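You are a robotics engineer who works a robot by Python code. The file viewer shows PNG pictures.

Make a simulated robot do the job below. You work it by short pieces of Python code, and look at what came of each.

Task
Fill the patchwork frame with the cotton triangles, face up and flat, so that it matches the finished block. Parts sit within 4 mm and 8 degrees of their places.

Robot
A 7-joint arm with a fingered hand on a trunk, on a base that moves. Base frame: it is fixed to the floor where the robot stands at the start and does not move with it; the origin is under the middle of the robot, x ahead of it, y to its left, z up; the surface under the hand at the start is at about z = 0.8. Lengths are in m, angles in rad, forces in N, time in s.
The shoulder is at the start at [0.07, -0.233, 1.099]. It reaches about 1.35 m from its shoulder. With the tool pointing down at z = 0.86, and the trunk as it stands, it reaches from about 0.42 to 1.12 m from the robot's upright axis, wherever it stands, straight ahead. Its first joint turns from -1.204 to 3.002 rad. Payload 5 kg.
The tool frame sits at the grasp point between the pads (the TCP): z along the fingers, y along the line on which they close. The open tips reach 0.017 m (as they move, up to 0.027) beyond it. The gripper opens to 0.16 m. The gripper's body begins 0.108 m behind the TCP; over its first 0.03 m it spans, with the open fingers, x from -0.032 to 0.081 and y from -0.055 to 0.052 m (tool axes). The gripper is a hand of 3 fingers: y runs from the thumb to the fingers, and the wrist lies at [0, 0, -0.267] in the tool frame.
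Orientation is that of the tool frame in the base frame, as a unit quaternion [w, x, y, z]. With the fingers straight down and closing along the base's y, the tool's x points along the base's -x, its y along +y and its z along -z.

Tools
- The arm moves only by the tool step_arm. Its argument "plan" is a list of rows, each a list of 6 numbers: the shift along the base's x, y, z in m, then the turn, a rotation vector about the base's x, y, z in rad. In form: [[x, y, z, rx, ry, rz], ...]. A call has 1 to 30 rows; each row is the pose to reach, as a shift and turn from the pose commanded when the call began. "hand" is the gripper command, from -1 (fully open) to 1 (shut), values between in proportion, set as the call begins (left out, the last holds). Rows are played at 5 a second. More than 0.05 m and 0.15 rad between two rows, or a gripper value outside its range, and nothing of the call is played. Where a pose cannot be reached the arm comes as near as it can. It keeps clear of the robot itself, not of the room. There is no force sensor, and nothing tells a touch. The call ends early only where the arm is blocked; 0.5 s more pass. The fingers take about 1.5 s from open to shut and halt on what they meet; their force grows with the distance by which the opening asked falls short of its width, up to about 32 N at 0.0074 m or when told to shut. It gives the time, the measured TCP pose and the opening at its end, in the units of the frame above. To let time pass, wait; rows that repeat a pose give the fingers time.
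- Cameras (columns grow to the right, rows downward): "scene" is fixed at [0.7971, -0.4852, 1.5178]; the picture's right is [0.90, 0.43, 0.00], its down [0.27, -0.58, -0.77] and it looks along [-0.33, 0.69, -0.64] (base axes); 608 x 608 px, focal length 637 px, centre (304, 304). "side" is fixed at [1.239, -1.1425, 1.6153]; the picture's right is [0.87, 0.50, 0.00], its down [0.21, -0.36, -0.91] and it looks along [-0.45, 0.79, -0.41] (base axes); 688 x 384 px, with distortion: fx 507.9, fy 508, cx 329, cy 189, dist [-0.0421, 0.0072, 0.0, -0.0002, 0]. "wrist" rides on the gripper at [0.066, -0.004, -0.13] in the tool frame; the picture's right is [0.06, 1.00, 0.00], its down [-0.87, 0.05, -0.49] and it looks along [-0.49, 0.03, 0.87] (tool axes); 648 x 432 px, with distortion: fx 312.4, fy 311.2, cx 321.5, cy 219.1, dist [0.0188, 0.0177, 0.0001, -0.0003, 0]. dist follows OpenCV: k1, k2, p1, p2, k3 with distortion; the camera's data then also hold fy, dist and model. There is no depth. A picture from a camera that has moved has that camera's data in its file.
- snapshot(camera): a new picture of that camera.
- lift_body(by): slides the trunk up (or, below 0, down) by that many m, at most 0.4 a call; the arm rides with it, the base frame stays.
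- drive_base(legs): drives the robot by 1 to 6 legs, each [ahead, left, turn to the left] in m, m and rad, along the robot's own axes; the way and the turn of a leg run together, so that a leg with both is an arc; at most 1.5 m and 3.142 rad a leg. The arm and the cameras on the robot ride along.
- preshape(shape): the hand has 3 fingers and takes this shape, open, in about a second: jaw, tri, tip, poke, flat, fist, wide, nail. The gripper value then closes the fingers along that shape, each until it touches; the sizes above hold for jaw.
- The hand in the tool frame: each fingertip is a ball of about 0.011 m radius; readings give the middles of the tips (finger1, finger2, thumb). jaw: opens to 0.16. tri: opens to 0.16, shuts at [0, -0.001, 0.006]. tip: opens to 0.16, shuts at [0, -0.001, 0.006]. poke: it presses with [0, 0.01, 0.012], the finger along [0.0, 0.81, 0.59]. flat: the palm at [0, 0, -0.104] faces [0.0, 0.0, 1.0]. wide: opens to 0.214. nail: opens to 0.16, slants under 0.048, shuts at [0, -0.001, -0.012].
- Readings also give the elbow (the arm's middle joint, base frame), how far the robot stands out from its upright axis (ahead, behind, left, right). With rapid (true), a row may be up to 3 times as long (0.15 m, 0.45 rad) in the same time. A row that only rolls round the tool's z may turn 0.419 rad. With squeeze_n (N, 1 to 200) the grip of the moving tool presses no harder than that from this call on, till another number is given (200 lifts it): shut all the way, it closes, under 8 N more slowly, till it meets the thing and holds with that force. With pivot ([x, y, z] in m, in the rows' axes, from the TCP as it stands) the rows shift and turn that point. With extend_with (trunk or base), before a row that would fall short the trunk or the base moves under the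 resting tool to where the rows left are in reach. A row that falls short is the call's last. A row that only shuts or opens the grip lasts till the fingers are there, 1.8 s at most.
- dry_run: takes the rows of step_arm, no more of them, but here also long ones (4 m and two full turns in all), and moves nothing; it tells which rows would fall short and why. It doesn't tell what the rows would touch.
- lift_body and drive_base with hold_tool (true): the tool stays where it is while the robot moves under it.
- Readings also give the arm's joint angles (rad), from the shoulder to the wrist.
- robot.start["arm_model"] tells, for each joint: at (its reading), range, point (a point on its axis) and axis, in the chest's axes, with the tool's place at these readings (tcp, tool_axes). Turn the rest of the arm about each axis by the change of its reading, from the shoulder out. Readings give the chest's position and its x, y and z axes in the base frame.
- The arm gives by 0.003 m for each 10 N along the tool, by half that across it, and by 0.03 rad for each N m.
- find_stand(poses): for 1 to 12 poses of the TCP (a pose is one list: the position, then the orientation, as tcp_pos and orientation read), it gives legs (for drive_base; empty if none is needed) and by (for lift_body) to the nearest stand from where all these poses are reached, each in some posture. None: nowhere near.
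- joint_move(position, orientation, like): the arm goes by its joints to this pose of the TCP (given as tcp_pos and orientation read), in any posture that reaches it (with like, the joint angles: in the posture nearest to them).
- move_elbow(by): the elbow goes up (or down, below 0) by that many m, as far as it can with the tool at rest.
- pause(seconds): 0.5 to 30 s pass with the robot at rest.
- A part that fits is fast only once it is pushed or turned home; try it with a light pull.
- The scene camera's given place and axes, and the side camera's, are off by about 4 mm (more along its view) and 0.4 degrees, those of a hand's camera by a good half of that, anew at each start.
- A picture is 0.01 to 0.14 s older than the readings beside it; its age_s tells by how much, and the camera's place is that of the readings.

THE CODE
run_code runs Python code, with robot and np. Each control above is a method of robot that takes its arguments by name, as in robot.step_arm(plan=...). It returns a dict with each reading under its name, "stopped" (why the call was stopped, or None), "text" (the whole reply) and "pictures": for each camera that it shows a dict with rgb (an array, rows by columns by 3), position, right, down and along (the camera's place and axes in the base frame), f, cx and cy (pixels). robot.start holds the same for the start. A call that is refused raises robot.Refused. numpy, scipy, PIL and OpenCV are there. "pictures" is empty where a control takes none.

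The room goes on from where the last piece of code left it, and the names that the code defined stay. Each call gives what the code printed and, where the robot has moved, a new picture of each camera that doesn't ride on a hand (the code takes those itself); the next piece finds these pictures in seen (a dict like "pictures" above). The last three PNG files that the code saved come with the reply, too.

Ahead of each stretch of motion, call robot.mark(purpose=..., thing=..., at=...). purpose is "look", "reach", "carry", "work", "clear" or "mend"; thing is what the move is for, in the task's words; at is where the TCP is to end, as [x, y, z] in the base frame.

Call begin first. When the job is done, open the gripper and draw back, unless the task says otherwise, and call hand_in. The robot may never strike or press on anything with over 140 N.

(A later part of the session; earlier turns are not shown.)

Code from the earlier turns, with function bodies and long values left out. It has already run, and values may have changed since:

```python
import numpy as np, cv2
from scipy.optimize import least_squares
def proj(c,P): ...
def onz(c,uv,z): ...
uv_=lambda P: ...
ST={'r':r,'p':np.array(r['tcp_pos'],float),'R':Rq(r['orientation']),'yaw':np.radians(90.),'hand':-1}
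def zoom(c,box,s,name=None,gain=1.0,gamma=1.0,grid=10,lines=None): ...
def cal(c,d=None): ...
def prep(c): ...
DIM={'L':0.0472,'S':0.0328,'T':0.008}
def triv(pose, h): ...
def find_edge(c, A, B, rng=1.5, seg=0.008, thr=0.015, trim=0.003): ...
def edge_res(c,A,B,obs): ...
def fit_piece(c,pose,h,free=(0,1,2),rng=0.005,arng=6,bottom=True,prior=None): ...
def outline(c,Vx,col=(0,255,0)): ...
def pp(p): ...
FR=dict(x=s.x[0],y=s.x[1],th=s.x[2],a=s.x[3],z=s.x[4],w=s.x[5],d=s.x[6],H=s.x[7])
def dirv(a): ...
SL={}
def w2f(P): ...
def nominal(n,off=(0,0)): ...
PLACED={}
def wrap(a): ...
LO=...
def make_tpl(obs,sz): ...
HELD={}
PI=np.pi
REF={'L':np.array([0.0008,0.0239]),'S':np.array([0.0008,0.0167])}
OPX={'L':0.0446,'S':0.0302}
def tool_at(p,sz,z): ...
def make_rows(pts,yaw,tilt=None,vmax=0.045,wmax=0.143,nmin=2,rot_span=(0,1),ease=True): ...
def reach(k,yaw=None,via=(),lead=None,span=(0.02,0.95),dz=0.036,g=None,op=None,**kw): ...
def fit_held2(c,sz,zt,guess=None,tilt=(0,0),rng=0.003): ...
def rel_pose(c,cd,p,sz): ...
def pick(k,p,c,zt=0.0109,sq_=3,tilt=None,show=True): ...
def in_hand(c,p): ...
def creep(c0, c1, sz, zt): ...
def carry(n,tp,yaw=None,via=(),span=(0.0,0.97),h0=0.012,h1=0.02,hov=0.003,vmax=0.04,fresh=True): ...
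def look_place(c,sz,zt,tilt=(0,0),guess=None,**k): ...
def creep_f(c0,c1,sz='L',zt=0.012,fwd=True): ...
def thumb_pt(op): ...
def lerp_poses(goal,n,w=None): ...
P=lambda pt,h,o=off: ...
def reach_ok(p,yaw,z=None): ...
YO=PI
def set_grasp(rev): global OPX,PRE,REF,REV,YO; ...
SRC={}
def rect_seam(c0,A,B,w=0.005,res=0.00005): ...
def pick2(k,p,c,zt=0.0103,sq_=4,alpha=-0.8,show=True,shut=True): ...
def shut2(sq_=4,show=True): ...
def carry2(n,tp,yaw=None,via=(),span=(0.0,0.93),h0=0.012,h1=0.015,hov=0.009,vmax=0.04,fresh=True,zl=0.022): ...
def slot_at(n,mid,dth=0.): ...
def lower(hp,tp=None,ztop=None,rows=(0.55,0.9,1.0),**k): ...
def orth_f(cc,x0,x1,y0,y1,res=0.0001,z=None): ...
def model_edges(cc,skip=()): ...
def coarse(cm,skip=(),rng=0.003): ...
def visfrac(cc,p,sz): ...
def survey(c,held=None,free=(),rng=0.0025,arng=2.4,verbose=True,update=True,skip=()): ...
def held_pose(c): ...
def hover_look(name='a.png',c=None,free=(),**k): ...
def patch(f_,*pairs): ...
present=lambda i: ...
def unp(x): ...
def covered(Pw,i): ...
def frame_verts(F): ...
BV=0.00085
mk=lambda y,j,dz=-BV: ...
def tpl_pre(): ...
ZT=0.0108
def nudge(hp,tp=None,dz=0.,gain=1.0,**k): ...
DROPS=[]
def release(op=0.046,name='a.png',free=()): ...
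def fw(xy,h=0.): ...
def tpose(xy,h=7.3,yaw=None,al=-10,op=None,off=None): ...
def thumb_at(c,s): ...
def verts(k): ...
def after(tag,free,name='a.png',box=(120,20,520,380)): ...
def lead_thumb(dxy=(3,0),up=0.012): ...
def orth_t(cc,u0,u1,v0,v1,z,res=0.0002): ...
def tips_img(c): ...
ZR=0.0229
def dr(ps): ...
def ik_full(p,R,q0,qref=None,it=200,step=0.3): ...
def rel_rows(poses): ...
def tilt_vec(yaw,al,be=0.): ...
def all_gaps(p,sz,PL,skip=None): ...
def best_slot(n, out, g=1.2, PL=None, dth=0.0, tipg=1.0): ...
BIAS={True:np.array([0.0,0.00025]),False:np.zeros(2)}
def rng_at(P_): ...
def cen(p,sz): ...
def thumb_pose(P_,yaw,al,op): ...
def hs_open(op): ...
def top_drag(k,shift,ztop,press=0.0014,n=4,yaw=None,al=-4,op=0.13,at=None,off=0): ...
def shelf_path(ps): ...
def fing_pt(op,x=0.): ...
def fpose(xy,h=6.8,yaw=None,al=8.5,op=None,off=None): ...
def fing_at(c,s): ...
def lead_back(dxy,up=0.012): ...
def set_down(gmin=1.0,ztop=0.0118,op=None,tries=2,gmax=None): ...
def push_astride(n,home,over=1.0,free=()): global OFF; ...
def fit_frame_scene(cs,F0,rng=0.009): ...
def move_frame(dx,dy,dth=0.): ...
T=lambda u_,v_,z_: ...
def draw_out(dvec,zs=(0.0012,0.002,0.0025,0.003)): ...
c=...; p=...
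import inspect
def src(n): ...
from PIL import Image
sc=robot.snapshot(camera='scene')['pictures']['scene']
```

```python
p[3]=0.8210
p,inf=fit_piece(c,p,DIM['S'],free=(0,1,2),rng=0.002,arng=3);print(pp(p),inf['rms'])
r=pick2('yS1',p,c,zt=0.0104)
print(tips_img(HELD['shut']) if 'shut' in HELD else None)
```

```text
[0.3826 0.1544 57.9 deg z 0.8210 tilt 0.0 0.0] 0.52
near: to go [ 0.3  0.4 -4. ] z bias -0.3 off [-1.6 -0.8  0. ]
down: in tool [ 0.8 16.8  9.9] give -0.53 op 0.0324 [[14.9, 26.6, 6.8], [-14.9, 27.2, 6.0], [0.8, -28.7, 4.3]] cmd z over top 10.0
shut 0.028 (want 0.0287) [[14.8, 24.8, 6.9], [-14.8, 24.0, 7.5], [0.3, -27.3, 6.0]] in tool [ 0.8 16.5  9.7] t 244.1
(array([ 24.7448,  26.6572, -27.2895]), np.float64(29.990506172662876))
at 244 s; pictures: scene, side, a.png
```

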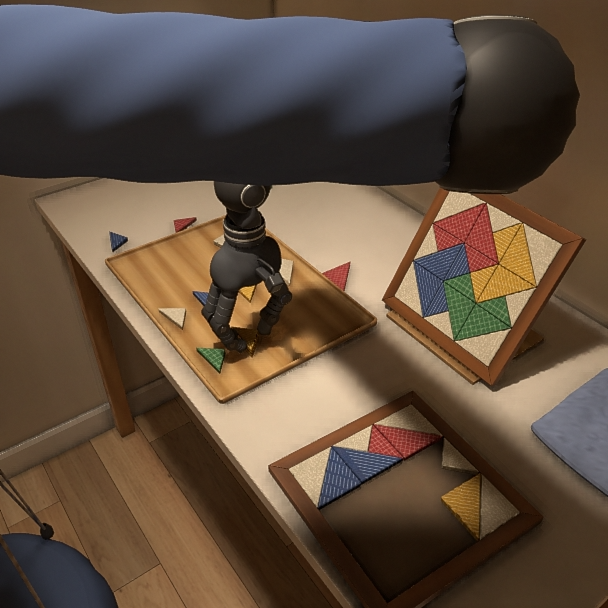

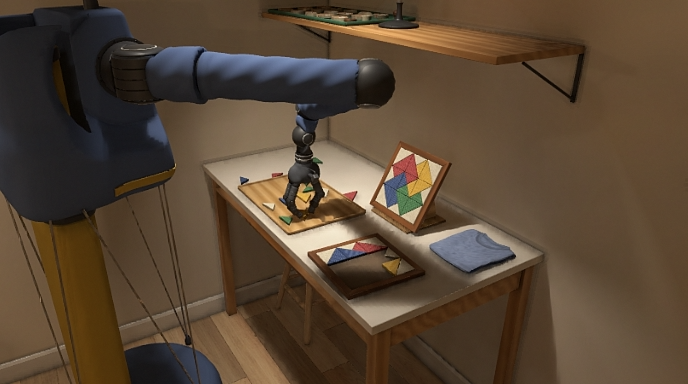

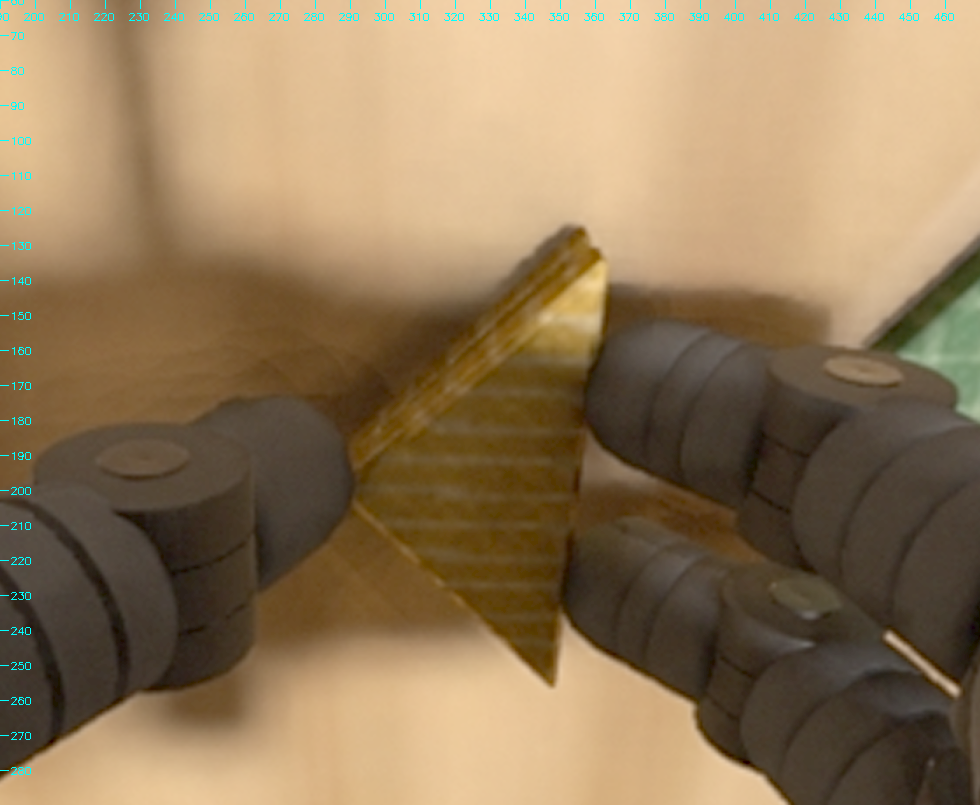

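```python
HELD['zt']=ZT
tp=best_slot('yT',(1,1),1.3)
ok=carry2('yT',tp,yaw=np.radians(327.4),hov=0.008,h0=0.03,h1=0.02)
if ok: c,s,hp=hover_look()
```

```text
yT target off nominal [-0.18  0.95] {'rimT': 1.3, 'cTR': 3.06, 'yTR': 1.3, 'cT': 1.31}
lift opening 0.0282 creep (array([-0.56,  0.26,  1.11]), 0.37)
yaw 238 -> 327
rows 15 block/wall clear [0.12, 0.358] z [0.86  0.865 0.867 0.866 0.851 0.845] zmax 0.869 shelf 0.16
t 249.0 tcp [0.7553, 0.0496, 0.8443] err mm [-2.4 -1.4 -0.5] mrad [-4. -1. -0.] open 0.0283 q [ 1.76  1.42 -2.12  1.86 -1.22 -0.09 -2.46] elb [0.84 0.06 1.36] 
view [ 0.6  0.9 -0.2] [-0.9 -0.1  0.6] rms 0.88 seen 6 | cTL moved(-0.3,0.5,0.1°) v0.98 n0.84; rTL moved(-0.3,0.6,0.0°) v0.33 n0.85; bBL moved(-0.2,0.5,0.1°) v0.68 n0.79; cTR moved(-0.1,0.9,0.3°) v0.50 n0.82; cT moved(1.2,0.1,0.1°) v1.00 n0.52
held ncc 0.87 in tool [-0.2 16.5] edge-tex [-1.3 -0.5] gaps {'yTR': 1.19, 'cT': 2.26} | off target (frame x,y) [-0.32 -3.05] -0.77° top over rim 20.1 cmd z 0.8448
at 249 s; pictures: scene, side, a.png
```

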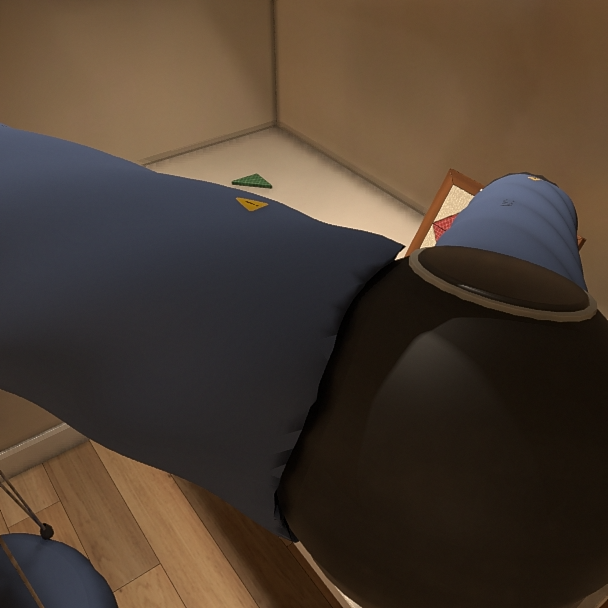

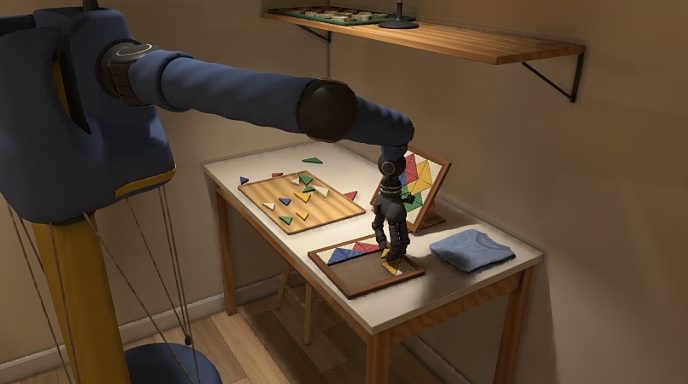

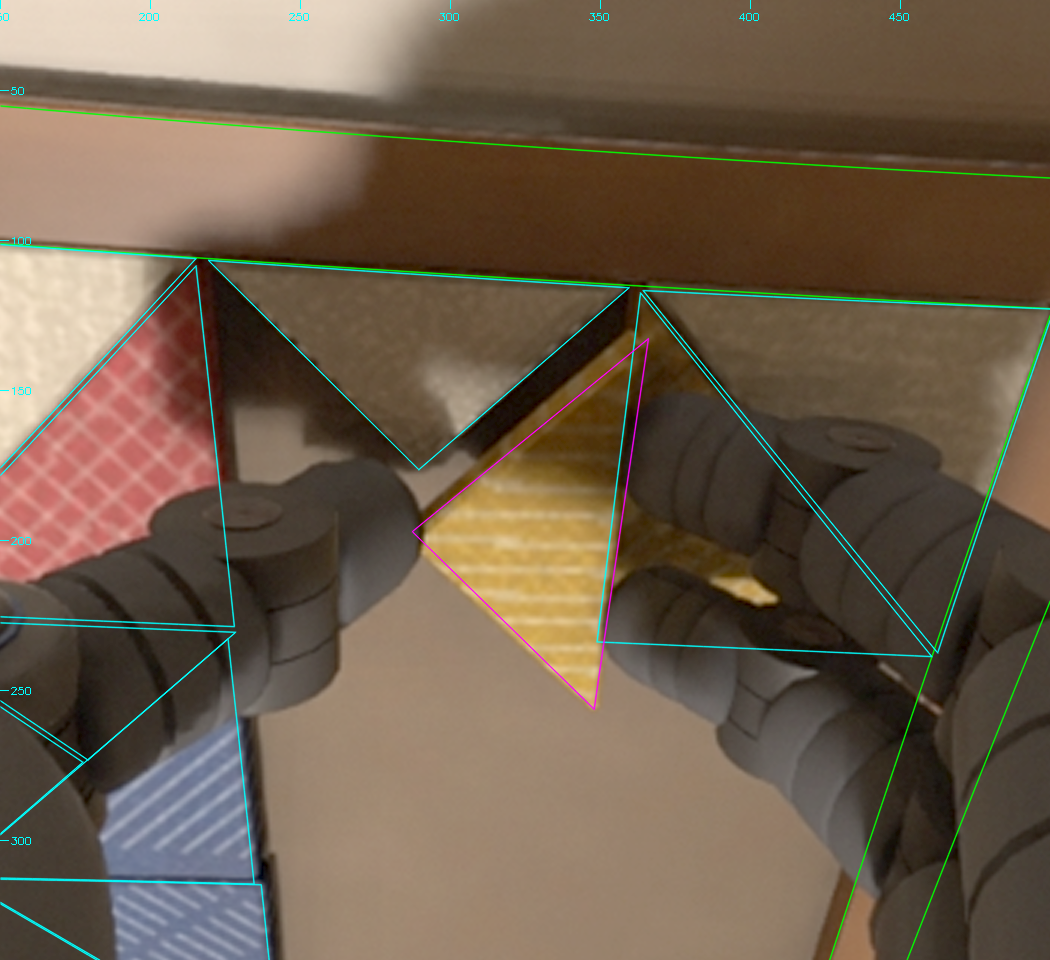

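```python
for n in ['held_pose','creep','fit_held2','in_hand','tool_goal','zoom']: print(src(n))
h0,n_=held_pose(c);he,inf=fit_held2(c,'S',ZT+BV);print(pp(h0),pp(he),inf)
zoom(c,(270,100,390,280),6,'a.png',gamma=0.6,lines=[outline(c,triv(h0,DIM['S'])[0])])
zoom(HELD['lift'],(270,100,390,280),6,'b.png',gamma=0.6)
zoom(c,(270,100,390,280),6,'c.png',gamma=0.6,lines=[outline(c,triv(he,DIM['S'])[0])])
```

```text
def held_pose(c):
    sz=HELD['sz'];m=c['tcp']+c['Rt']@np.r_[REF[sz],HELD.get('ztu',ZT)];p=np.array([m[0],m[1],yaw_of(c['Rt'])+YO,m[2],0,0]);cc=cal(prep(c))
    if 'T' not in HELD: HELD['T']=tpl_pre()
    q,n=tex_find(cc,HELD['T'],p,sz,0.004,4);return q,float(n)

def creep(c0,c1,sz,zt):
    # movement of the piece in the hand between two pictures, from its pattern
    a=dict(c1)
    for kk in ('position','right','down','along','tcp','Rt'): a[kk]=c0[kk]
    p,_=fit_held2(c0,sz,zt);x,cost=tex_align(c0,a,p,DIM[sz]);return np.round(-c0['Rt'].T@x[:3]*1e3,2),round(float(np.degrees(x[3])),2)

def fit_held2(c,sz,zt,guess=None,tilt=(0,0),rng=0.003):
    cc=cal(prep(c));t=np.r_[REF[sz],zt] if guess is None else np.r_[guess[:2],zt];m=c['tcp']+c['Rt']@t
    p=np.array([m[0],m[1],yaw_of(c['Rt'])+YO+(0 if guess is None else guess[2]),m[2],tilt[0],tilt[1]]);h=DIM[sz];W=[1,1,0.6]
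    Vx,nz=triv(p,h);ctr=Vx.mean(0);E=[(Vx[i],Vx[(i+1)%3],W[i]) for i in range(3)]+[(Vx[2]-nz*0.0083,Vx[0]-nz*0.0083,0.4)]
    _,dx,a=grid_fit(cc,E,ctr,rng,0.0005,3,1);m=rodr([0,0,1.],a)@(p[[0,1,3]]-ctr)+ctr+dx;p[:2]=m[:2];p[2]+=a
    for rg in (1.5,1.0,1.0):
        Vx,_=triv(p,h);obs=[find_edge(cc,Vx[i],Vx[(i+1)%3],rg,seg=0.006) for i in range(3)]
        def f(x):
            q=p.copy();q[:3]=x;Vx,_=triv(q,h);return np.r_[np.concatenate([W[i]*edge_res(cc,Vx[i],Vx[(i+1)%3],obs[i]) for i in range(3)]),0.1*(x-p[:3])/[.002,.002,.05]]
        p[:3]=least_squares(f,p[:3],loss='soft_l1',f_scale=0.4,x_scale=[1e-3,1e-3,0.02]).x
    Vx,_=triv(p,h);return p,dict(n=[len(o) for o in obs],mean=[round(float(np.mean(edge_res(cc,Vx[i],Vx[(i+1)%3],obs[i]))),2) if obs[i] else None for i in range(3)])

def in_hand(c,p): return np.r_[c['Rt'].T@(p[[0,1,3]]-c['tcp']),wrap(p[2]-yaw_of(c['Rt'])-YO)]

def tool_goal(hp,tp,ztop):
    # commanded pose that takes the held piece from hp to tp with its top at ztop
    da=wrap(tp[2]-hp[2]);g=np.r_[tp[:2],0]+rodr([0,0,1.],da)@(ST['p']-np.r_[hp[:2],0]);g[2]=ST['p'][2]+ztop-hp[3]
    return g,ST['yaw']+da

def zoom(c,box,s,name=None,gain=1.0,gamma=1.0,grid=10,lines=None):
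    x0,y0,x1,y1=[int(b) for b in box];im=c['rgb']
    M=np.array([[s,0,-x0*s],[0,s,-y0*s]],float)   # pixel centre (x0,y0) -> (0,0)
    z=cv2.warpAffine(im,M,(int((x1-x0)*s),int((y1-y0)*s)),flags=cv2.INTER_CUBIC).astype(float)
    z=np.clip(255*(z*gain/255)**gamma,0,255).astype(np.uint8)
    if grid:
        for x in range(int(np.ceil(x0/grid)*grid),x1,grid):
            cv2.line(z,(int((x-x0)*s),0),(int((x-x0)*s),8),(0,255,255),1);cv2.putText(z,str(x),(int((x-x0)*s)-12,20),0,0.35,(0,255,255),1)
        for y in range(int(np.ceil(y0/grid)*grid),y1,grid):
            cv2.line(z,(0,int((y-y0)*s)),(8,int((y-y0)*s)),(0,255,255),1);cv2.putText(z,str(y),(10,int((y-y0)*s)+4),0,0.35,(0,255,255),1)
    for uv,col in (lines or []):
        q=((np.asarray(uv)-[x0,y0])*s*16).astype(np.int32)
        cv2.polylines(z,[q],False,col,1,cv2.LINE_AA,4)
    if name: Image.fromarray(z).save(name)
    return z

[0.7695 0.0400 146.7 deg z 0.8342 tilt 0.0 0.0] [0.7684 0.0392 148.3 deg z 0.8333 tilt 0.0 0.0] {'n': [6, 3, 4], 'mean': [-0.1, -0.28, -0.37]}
at 249 s; pictures: a.png, b.png, c.png
```

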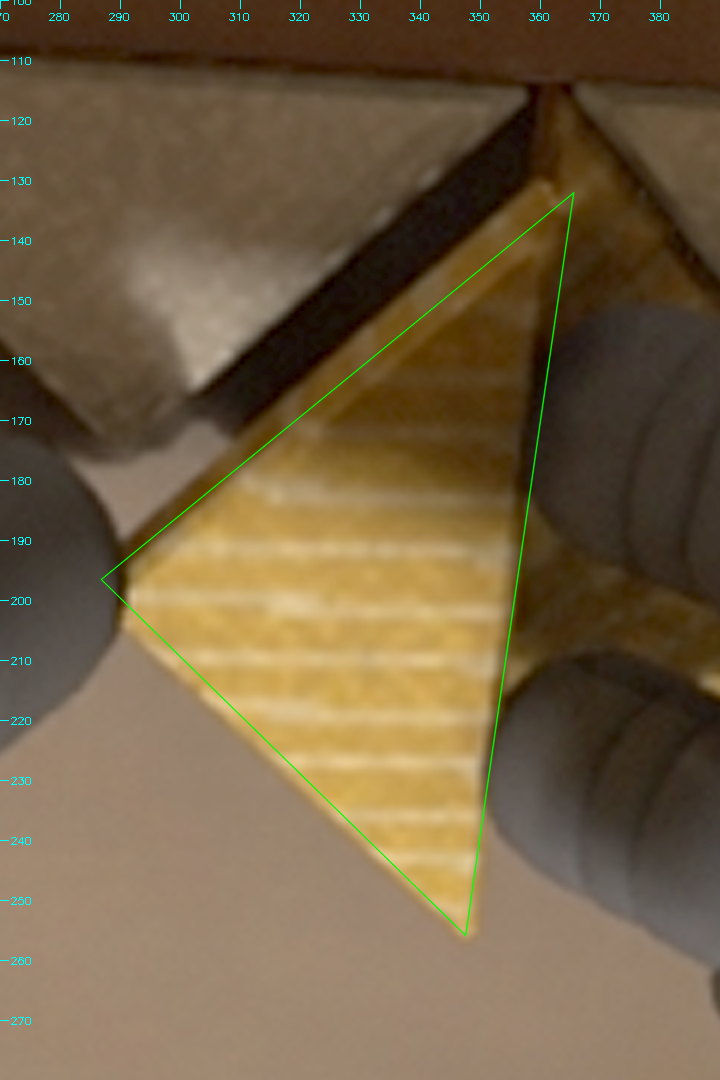

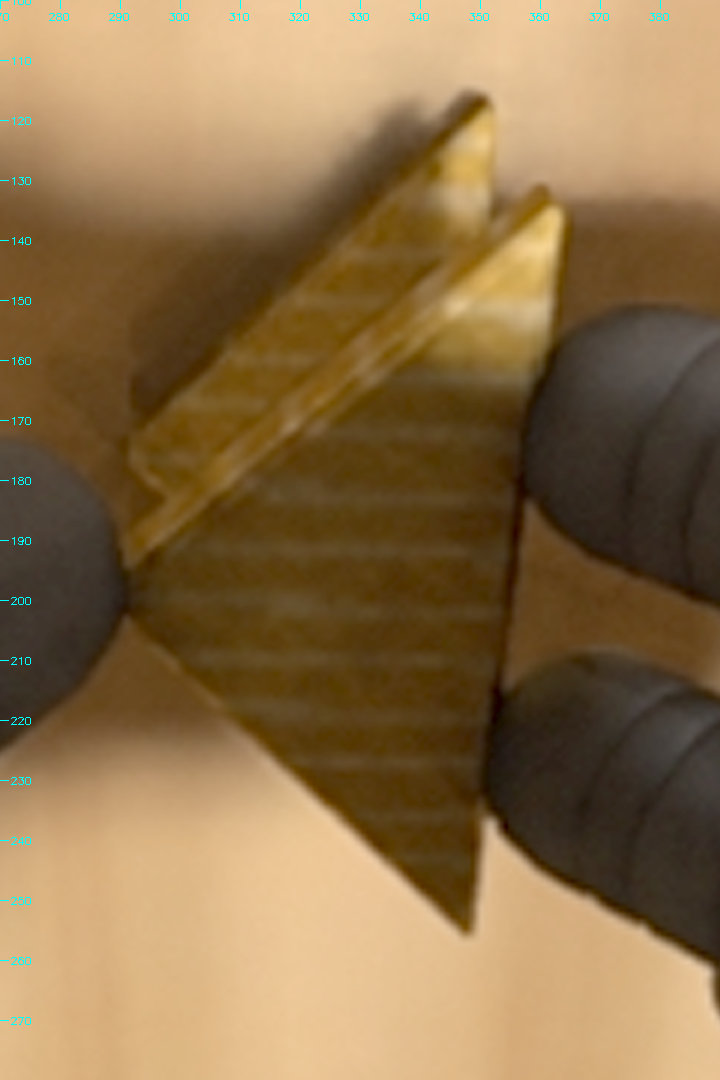

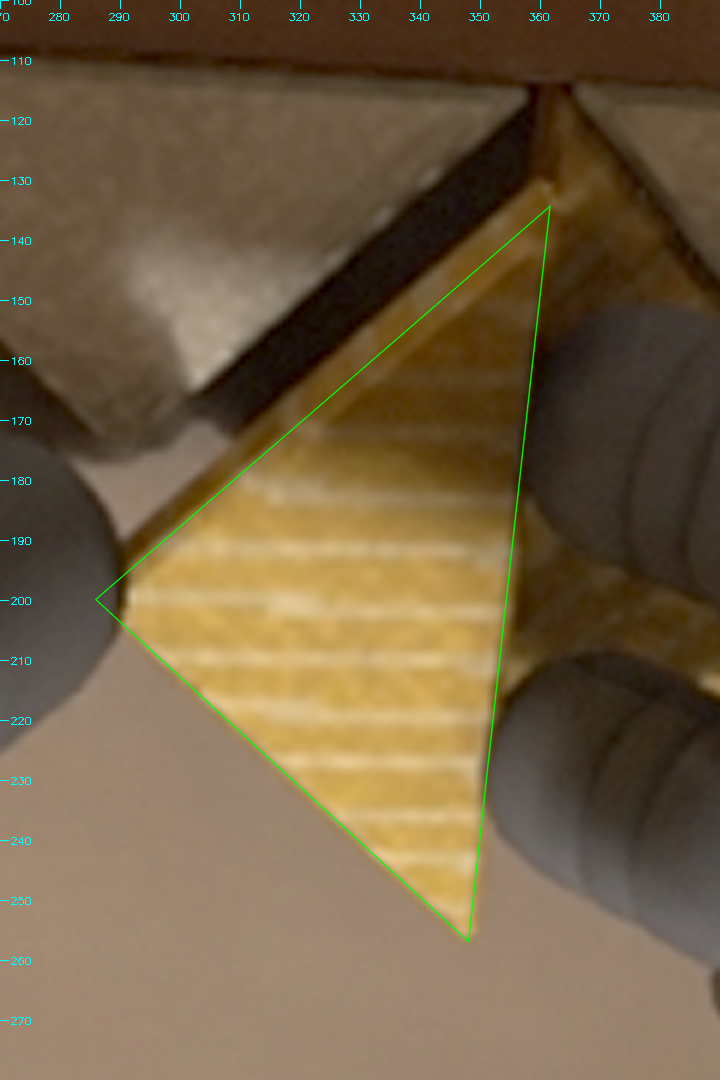

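```python
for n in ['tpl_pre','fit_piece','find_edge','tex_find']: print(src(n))
cl=HELD['lift'];cc=cal(prep(cl))
# hand-read corner guesses
g3=np.array([[288.3,200.5],[366.3,132.2],[348.3,258.5]])
for ztu in (0.0100,0.0108,0.0116,0.0124):
    z=(cl['tcp']+cl['Rt']@np.r_[REF['S'],ztu])[2]
    Vn=np.array([onz(cc,u_,z) for u_ in g3]).reshape(3,3)
    print(ztu,np.round([np.linalg.norm(Vn[0]-Vn[1]),np.linalg.norm(Vn[0]-Vn[2]),np.linalg.norm(Vn[1]-Vn[2])],4),np.round((Vn-cl['tcp'])@cl['Rt']*1e3,1).tolist())
print(cl['tips'],c['tips'])
```

```text
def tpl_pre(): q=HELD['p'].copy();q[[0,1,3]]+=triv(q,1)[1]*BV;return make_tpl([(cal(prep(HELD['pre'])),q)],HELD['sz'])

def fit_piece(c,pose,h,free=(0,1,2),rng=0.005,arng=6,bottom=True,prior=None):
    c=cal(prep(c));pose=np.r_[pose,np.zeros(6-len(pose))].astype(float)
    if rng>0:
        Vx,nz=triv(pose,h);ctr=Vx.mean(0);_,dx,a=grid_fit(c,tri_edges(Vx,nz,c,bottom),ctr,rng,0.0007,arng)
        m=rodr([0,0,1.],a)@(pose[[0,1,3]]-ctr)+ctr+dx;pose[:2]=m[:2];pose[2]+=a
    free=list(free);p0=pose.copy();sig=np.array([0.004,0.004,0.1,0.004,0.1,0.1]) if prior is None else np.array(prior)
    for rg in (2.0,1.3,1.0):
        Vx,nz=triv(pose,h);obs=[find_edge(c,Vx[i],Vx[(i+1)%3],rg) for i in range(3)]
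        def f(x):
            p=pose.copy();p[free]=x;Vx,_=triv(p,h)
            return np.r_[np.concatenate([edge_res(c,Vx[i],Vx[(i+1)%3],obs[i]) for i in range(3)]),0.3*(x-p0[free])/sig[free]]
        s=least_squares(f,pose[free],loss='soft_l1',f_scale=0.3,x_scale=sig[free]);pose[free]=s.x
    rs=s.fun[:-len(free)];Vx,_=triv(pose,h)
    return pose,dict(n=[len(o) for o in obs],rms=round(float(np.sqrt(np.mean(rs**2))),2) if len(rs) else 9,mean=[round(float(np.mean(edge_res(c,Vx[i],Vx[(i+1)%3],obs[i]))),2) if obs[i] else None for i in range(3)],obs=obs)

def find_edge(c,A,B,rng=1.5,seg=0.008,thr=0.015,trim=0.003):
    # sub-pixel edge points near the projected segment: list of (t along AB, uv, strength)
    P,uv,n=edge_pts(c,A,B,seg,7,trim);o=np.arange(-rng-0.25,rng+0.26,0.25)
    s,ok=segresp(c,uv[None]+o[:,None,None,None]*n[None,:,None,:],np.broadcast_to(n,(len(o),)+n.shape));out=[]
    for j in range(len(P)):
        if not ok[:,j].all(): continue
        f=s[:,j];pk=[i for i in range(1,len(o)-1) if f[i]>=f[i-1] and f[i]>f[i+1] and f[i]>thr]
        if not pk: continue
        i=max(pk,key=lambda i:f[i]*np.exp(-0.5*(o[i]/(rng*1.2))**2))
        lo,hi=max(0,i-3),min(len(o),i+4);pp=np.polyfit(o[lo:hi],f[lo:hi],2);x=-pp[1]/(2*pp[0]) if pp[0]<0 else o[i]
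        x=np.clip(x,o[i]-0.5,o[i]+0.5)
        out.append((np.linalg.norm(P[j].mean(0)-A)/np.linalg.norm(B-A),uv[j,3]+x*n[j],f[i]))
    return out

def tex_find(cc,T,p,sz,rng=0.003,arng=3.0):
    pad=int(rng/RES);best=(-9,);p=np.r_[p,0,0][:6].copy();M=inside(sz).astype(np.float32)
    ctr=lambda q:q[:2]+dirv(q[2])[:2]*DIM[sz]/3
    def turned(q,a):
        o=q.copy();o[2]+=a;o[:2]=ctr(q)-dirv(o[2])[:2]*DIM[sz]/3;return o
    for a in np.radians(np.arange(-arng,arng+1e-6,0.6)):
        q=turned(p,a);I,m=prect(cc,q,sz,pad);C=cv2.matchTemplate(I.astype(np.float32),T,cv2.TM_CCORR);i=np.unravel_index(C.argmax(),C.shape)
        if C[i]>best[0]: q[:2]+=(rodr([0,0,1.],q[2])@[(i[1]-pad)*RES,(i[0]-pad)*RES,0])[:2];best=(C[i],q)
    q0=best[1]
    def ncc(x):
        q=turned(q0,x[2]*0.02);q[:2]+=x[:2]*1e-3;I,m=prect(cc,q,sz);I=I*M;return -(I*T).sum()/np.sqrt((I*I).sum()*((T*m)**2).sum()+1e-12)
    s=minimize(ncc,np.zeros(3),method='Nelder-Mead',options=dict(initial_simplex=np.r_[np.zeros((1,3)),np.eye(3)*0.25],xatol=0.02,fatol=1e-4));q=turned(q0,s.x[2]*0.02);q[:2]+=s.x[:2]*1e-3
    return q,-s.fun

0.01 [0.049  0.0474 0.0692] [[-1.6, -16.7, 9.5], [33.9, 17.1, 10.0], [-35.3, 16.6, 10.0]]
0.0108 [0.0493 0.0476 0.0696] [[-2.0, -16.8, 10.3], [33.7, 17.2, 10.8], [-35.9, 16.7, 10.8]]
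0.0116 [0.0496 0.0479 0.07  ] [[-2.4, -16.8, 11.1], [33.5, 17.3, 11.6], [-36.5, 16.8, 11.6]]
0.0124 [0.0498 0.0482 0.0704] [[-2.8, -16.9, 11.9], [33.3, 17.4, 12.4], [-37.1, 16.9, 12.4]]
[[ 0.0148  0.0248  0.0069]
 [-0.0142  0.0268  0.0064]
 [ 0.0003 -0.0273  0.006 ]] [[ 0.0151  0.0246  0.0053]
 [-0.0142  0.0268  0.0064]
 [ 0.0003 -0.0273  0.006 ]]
at 249 s; pictures: none, as the robot has not moved
```

```python
def from_corners(cc,g3,z,h):
    Vn=np.array([onz(cc,u_,z) for u_ in g3]).reshape(3,3);ct=Vn.mean(0);m=(Vn[1]+Vn[2])/2;d=Vn[0]-m;e=Vn[1]-Vn[2]
    th=np.arctan2(d[1],d[0]);t2=np.arctan2(e[1],e[0])-PI/2
    if abs(wrap(t2-th))>PI/2: t2+=PI
    th=th+0.7*wrap(t2-th);return np.r_[ct[:2]-dirv(th)[:2]*h/3,th,z,0,0]
res={}
for ztu in (0.0095,0.0108,0.0118):
    z=(cl['tcp']+cl['Rt']@np.r_[REF['S'],ztu])[2]
    q0=from_corners(cc,g3,z,DIM['S']);q,inf=fit_piece(cl,q0,DIM['S'],rng=0)
    print(ztu,np.round(in_hand(cl,q)*1e3,1),inf['n'],inf['rms'],inf['mean']);res[ztu]=q
q,inf=fit_piece(cl,res[0.0108],DIM['S'],free=(0,1,2,3),rng=0);print('free z',np.round(in_hand(cl,q)*1e3,1),inf['n'],inf['rms'],inf['mean'])
q=res[0.0108];Vx,nz=triv(q,DIM['S'])
zoom(cl,(270,100,390,280),6,'a.png',gamma=0.6,lines=[outline(cl,Vx),outline(cl,Vx-nz*0.0083)])
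```

```text
0.0095 [-0.2 16.6  9.5 18.5] [4, 0, 3] 0.25 [0.03, None, 0.02]
0.0108 [-0.9 16.5 10.8 19.1] [4, 0, 3] 0.26 [0.03, None, 0.02]
0.0118 [-2.4 17.5 11.8 -0.5] [5, 0, 3] 0.24 [0.0, None, 0.07]
free z [-0.9 16.5 10.8 18.3] [4, 0, 3] 0.22 [0.03, None, 0.01]
at 249 s; pictures: a.png
```

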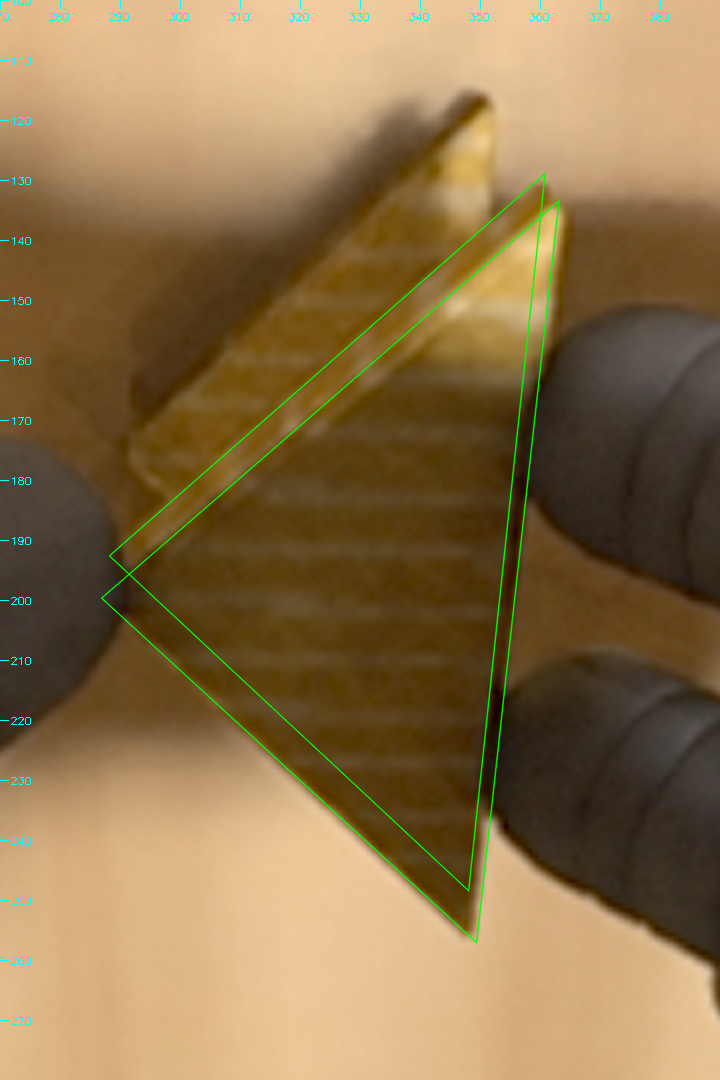

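```python
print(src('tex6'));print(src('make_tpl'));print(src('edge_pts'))
ims=[zoom(x,(275,105,385,270),5,None,gamma=0.6) for x in (HELD['down'],HELD['shut'],HELD['lift'])]
Image.fromarray(np.hstack(ims)).save('a.png')
cp=HELD['pre'];Vx,nz=triv(HELD['p'],DIM['S'])
zoom(cp,(275,100,370,240),7,'b.png',gamma=0.6,lines=[outline(cp,Vx)])
```

```text
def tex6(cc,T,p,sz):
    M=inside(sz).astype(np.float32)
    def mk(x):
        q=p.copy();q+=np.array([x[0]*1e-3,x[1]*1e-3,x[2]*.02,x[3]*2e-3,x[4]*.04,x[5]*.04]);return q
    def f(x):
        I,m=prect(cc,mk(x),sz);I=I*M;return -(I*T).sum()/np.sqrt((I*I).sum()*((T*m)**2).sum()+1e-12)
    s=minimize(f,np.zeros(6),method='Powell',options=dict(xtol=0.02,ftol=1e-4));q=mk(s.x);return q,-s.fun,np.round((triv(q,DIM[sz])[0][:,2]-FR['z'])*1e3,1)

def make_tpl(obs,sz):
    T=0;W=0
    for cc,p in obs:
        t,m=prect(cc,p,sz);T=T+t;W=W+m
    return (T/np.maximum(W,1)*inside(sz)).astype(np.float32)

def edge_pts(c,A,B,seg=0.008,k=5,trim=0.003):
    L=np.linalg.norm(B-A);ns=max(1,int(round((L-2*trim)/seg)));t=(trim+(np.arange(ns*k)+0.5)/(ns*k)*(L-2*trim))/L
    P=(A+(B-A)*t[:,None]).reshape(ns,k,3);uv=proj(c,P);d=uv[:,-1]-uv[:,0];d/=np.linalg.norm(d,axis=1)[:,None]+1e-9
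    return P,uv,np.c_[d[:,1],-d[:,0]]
at 249 s; pictures: a.png, b.png
```

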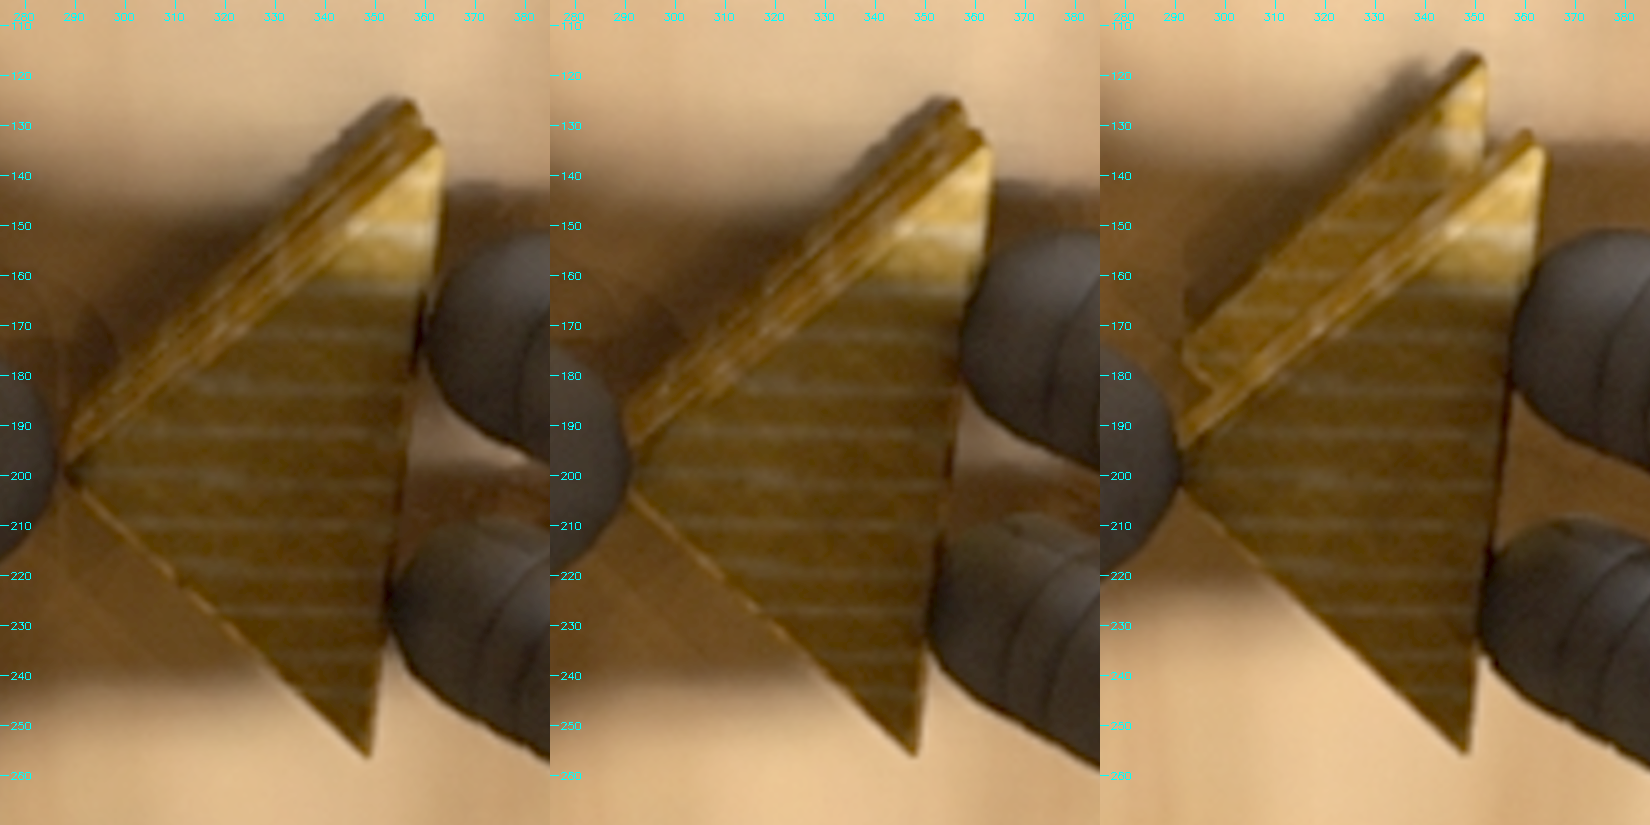

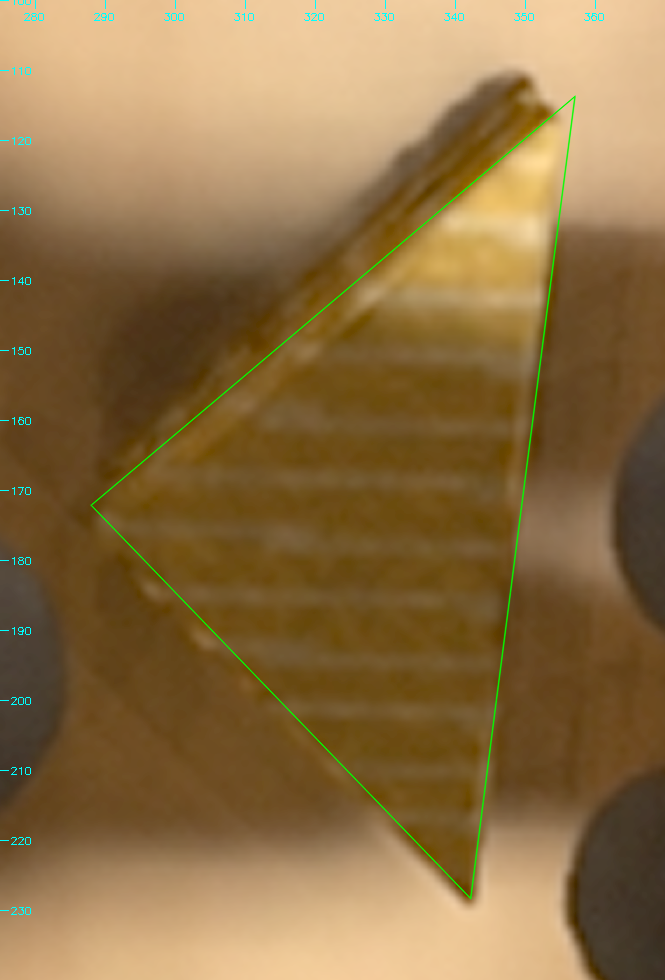

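```python
def fit_edges(c,q,h,W=(1,1,1),rgs=(2.5,1.5,1.0),free=(0,1,2),seg=0.005,thr=0.01):
    cc=cal(prep(c));q=q.copy();free=list(free);q0=q.copy();sig=np.array([0.004,0.004,0.1,0.004,0.1,0.1])
    for rg in rgs:
        Vx,_=triv(q,h);obs=[find_edge(cc,Vx[i],Vx[(i+1)%3],rg,seg=seg,thr=thr) for i in range(3)]
        def f(x):
            p=q.copy();p[free]=x;Vx,_=triv(p,h);return np.r_[np.concatenate([W[i]*edge_res(cc,Vx[i],Vx[(i+1)%3],obs[i]) for i in range(3) if obs[i]]),0.1*(x-q0[free])/sig[free]]
        q[free]=least_squares(f,q[free],loss='soft_l1',f_scale=0.3,x_scale=sig[free]).x
    Vx,_=triv(q,h);return q,[np.round(edge_res(cc,Vx[i],Vx[(i+1)%3],obs[i]),1).tolist() if obs[i] else None for i in range(3)]
cd=HELD['down'];ims=[];Q={}
for nm,cx,gg in (('pre',cp,np.array([[287.5,174.5],[356,116],[342.5,230]])),('down',cd,np.array([[286.5,200.5],[364.5,131.5],[349,258]]))):
    q0=from_corners(cal(prep(cx)),gg,0.8210,DIM['S']);print(np.round(proj(cal(cx),triv(q0,DIM['S'])[0]),1).tolist())
    q,rs=fit_edges(cx,q0,DIM['S'],W=(1,1,0.3),rgs=(1.5,1.0));print(nm,pp(q),rs,np.round(in_hand(cx,q)*1e3,1));Q[nm]=q
    ims.append(zoom(cx,(275,105,385,270),6,None,gamma=0.6,lines=[outline(cx,triv(q,DIM['S'])[0])]))
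Image.fromarray(np.hstack(ims)).save('a.png')
```

```text
[[287.7, 174.6], [342.4, 229.9], [356.0, 116.0]]
pre [0.3806 0.1557 58.9 deg z 0.8210 tilt 0.0 0.0] [[0.1, 0.1, -0.4, -0.3, -0.2, -0.2, 1.1, 1.1], [0.5, 0.1, -0.1, 0.1, -0.5, 0.1, -0.2, -0.0, -0.1, -0.2, 0.5], None] [ 0.5 14.6 35.1  5.3]
[[287.0, 199.8], [349.4, 257.2], [363.4, 133.6]]
down [0.3813 0.1572 57.7 deg z 0.8210 tilt 0.0 0.0] [[-0.0, 0.3, 0.3, 0.4, 0.4, -0.5, -0.6, -0.5], [0.1, -0.5, 0.1, 0.5], [-0.7, -0.5, 1.1, 1.2, 1.1]] [-0.4 16.7 10.8 -0.2]
at 249 s; pictures: a.png
```

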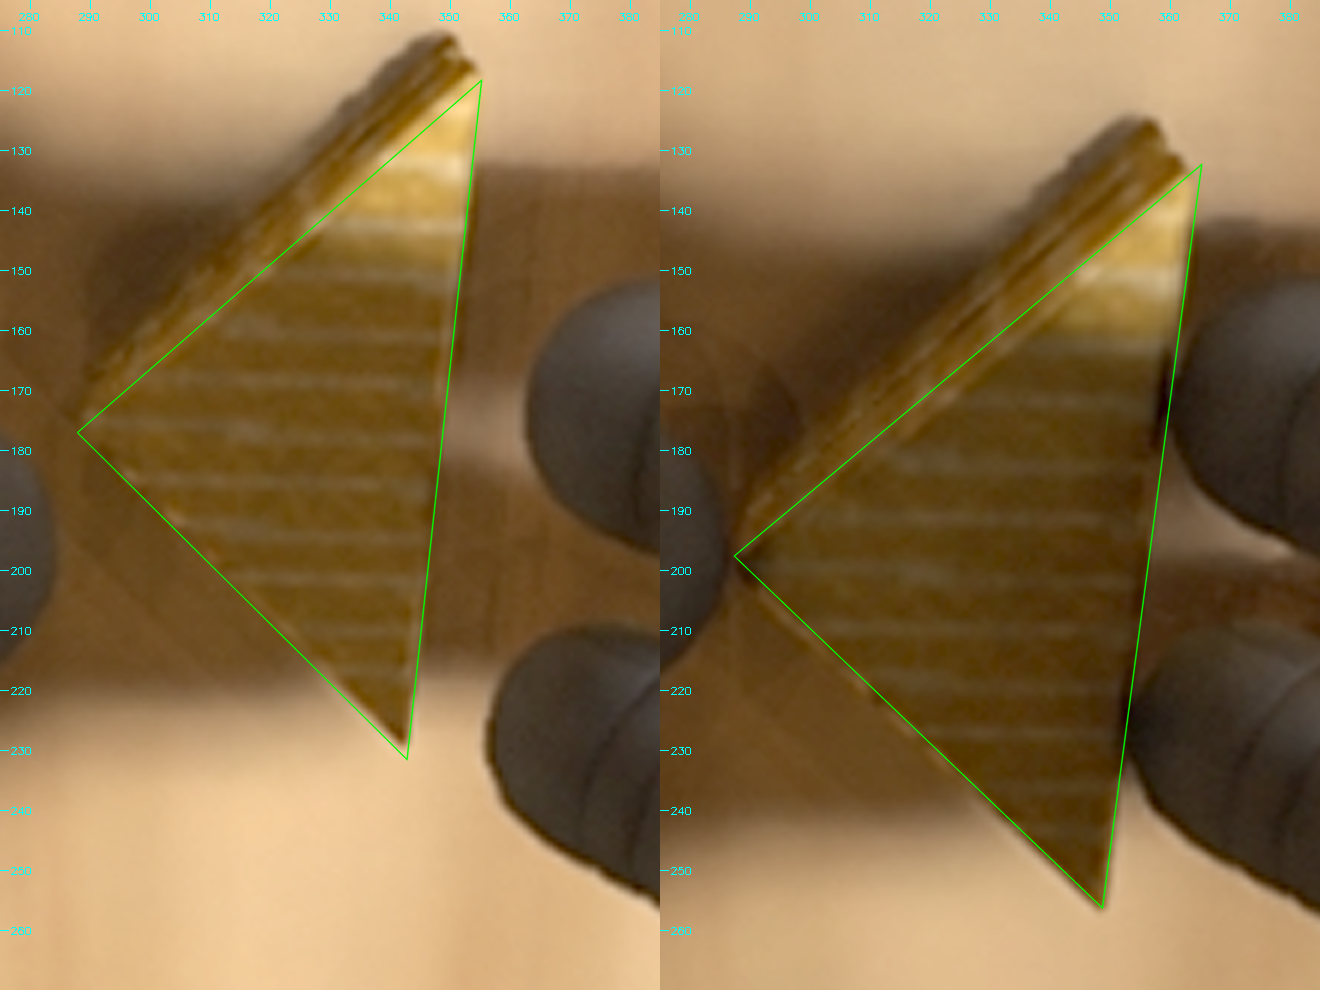

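```python
def row_edge(c,row,x0,x1,n=3):
    g=c['rgb'].astype(float)[row-n//2:row+n//2+1].mean(0);g=np.sqrt(g);xs=np.arange(x0,x1);d=np.linalg.norm(g[xs+1]-g[xs-1],axis=1);i=int(np.clip(d.argmax(),1,len(d)-2))
    return xs[i]+0.5*(d[i-1]-d[i+1])/(d[i-1]-2*d[i]+d[i+1]),d[i]
hy=[(row_edge(cl,r_,x0,x0+8)[0],r_) for r_,x0 in ((140,360),(143,360),(146,359),(149,359),(152,359),(241,346),(244,346),(247,345),(250,345))]
print(np.round(hy,1).tolist())
for r_ in (192,198,204,210): print(r_,cl['rgb'][r_,349:362,0],c['rgb'][r_,349:362,0])
lg=[(row_edge(cl,r_,int(x0),int(x0)+10,1)[0],r_) for r_,x0 in [(r_,289+(r_-201)*1.06-5) for r_ in range(210,252,4)]];print(np.round(lg,1).tolist())
lg2=[(row_edge(c,r_,int(x0),int(x0)+10,1)[0],r_) for r_,x0 in [(r_,289+(r_-201)*1.06-5) for r_ in range(210,252,4)]];print(np.round(lg2,1).tolist())
tb=[(row_edge(c,r_,int(x0),int(x0)+10,1)[0],r_) for r_,x0 in [(r_,359-(r_-131)*1.18-5) for r_ in range(136,170,4)]];print(np.round(tb,1).tolist())
cc=cal(prep(cl));z=(cl['tcp']+cl['Rt']@np.r_[REF['S'],0.0108])[2]
def ldist(A,B,P):
    a,b=proj(cc,A),proj(cc,B);d=(b-a)/np.linalg.norm(b-a);return (np.array(P)-a)@np.array([d[1],-d[0]])
def ff(x,z=z):
    q=np.r_[x[:3],z,0,0];Vx,nz=triv(q,DIM['S']);return np.r_[ldist(Vx[0],Vx[1],lg),ldist(Vx[1],Vx[2],hy),0.5*ldist(Vx[2]-nz*0.0083,Vx[0]-nz*0.0083,tb)]
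for dz in (0.001,0,-0.001,-0.002):
    s_=least_squares(ff,res[0.0108][:3],x_scale=[1e-3,1e-3,.02],args=(z+dz,));q=np.r_[s_.x,z+dz,0,0];print(np.round(in_hand(cl,q)*1e3,1),np.round(s_.fun,1).tolist())
```

```text
[[363.2, 140.0], [362.9, 143.0], [362.4, 146.0], [362.1, 149.0], [361.9, 152.0], [350.1, 241.0], [349.9, 244.0], [349.5, 247.0], [349.1, 250.0]]
192 [36 35 34 35 35 33 23 23 48 55 55 54 54] [122 120 119 119 118 111  85  59  40  35  37  37  37]
198 [34 34 35 35 34 25 20 38 50 52 52 53 54] [138 133 135 137 132 106  76  41  25  25  27  27  26]
204 [35 34 33 32 31 28 35 48 53 54 53 52 54] [150 145 143 143 126  94  57  29  25  24  26  28  26]
210 [36 34 35 33 26 31 46 54 56 55 52 47 41] [163 158 160 149 100  76  72  70  63  55  44  34  24]
[[299.4, 210.0], [303.5, 214.0], [307.3, 218.0], [311.6, 222.0], [315.4, 226.0], [319.9, 230.0], [323.9, 234.0], [328.7, 238.0], [332.7, 242.0], [337.1, 246.0], [341.7, 250.0]]
[[296.8, 210.0], [301.4, 214.0], [305.9, 218.0], [310.0, 222.0], [314.7, 226.0], [319.0, 230.0], [323.0, 234.0], [327.6, 238.0], [331.7, 242.0], [336.0, 246.0], [340.7, 250.0]]
[[351.9, 136.0], [347.6, 140.0], [342.9, 144.0], [338.3, 148.0], [333.7, 152.0], [328.9, 156.0], [324.2, 160.0], [319.6, 164.0], [315.5, 168.0]]
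[-0.  16.3  9.8  3.6] [0.3, 0.2, -0.0, -0.0, -0.3, -0.1, -0.3, 0.2, -0.0, 0.2, 0.4, 0.2, 0.1, 0.1, 0.1, -0.1, 0.3, 0.1, 0.1, 0.1, -0.0, 0.1, 0.1, 0.1, 0.1, 0.1, 0.1, 0.1, 0.3]
[-0.6 16.4 10.8  3.2] [0.2, 0.1, -0.1, -0.1, -0.4, -0.2, -0.3, 0.1, -0.1, 0.1, 0.3, 0.0, -0.1, -0.0, -0.1, -0.3, 0.1, -0.1, -0.1, -0.1, -0.3, -0.1, -0.1, -0.1, -0.1, -0.1, -0.1, -0.1, 0.1]
[-1.2 16.4 11.8  2.9] [0.1, 0.0, -0.2, -0.2, -0.5, -0.3, -0.4, 0.0, -0.2, -0.0, 0.2, -0.1, -0.2, -0.2, -0.2, -0.4, -0.0, -0.2, -0.2, -0.2, -0.5, -0.3, -0.3, -0.3, -0.3, -0.3, -0.3, -0.3, -0.1]
[-1.8 16.5 12.8  2.6] [-0.0, -0.1, -0.3, -0.3, -0.6, -0.4, -0.5, -0.1, -0.3, -0.1, 0.1, -0.2, -0.4, -0.3, -0.4, -0.5, -0.2, -0.4, -0.4, -0.4, -0.7, -0.5, -0.5, -0.5, -0.5, -0.5, -0.5, -0.5, -0.3]
at 249 s; pictures: none, as the robot has not moved
```

```python
s_=least_squares(ff,res[0.0108][:3],x_scale=[1e-3,1e-3,.02],args=(z+0.0002,));q=np.r_[s_.x,z+0.0002,0,0]
qq=q.copy();qq[3]+=BV
HELD['T']=make_tpl([(cc,qq)],'S')
print('tex in lift',np.round(in_hand(cl,held_pose(cl)[0])*1e3,1),'outline',np.round(in_hand(cl,q)*1e3,1))
c,s,hp=hover_look(c=c)
print(verts('cT'),verts('yTR'))
```

```text
tex in lift [-1.  16.4 10.8  3.1] outline [-0.5 16.3 10.6  3.3]
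view [ 0.6  0.9 -0.2] [-0.9  0.1  0.8] rms 0.73 seen 6 | rTL moved(-0.3,0.5,0.0°) v0.33 n0.85; cTR moved(-0.1,0.7,0.2°) v0.51 n0.82; cT moved(0.7,0.0,-0.0°) v1.00 n0.52
held ncc 0.85 in tool [-1.  16.4] edge-tex [-0.5 -0.5] gaps {'yTR': 1.72, 'cT': 2.98} | off target (frame x,y) [-0.41 -3.87] 0.01° top over rim 20.1 cmd z 0.8448
[[-0.9, 71.0], [33.2, 105.0], [-34.8, 105.1]] [[35.8, 35.9], [104.2, 36.0], [35.7, 104.3]]
at 249 s; pictures: a.png
```

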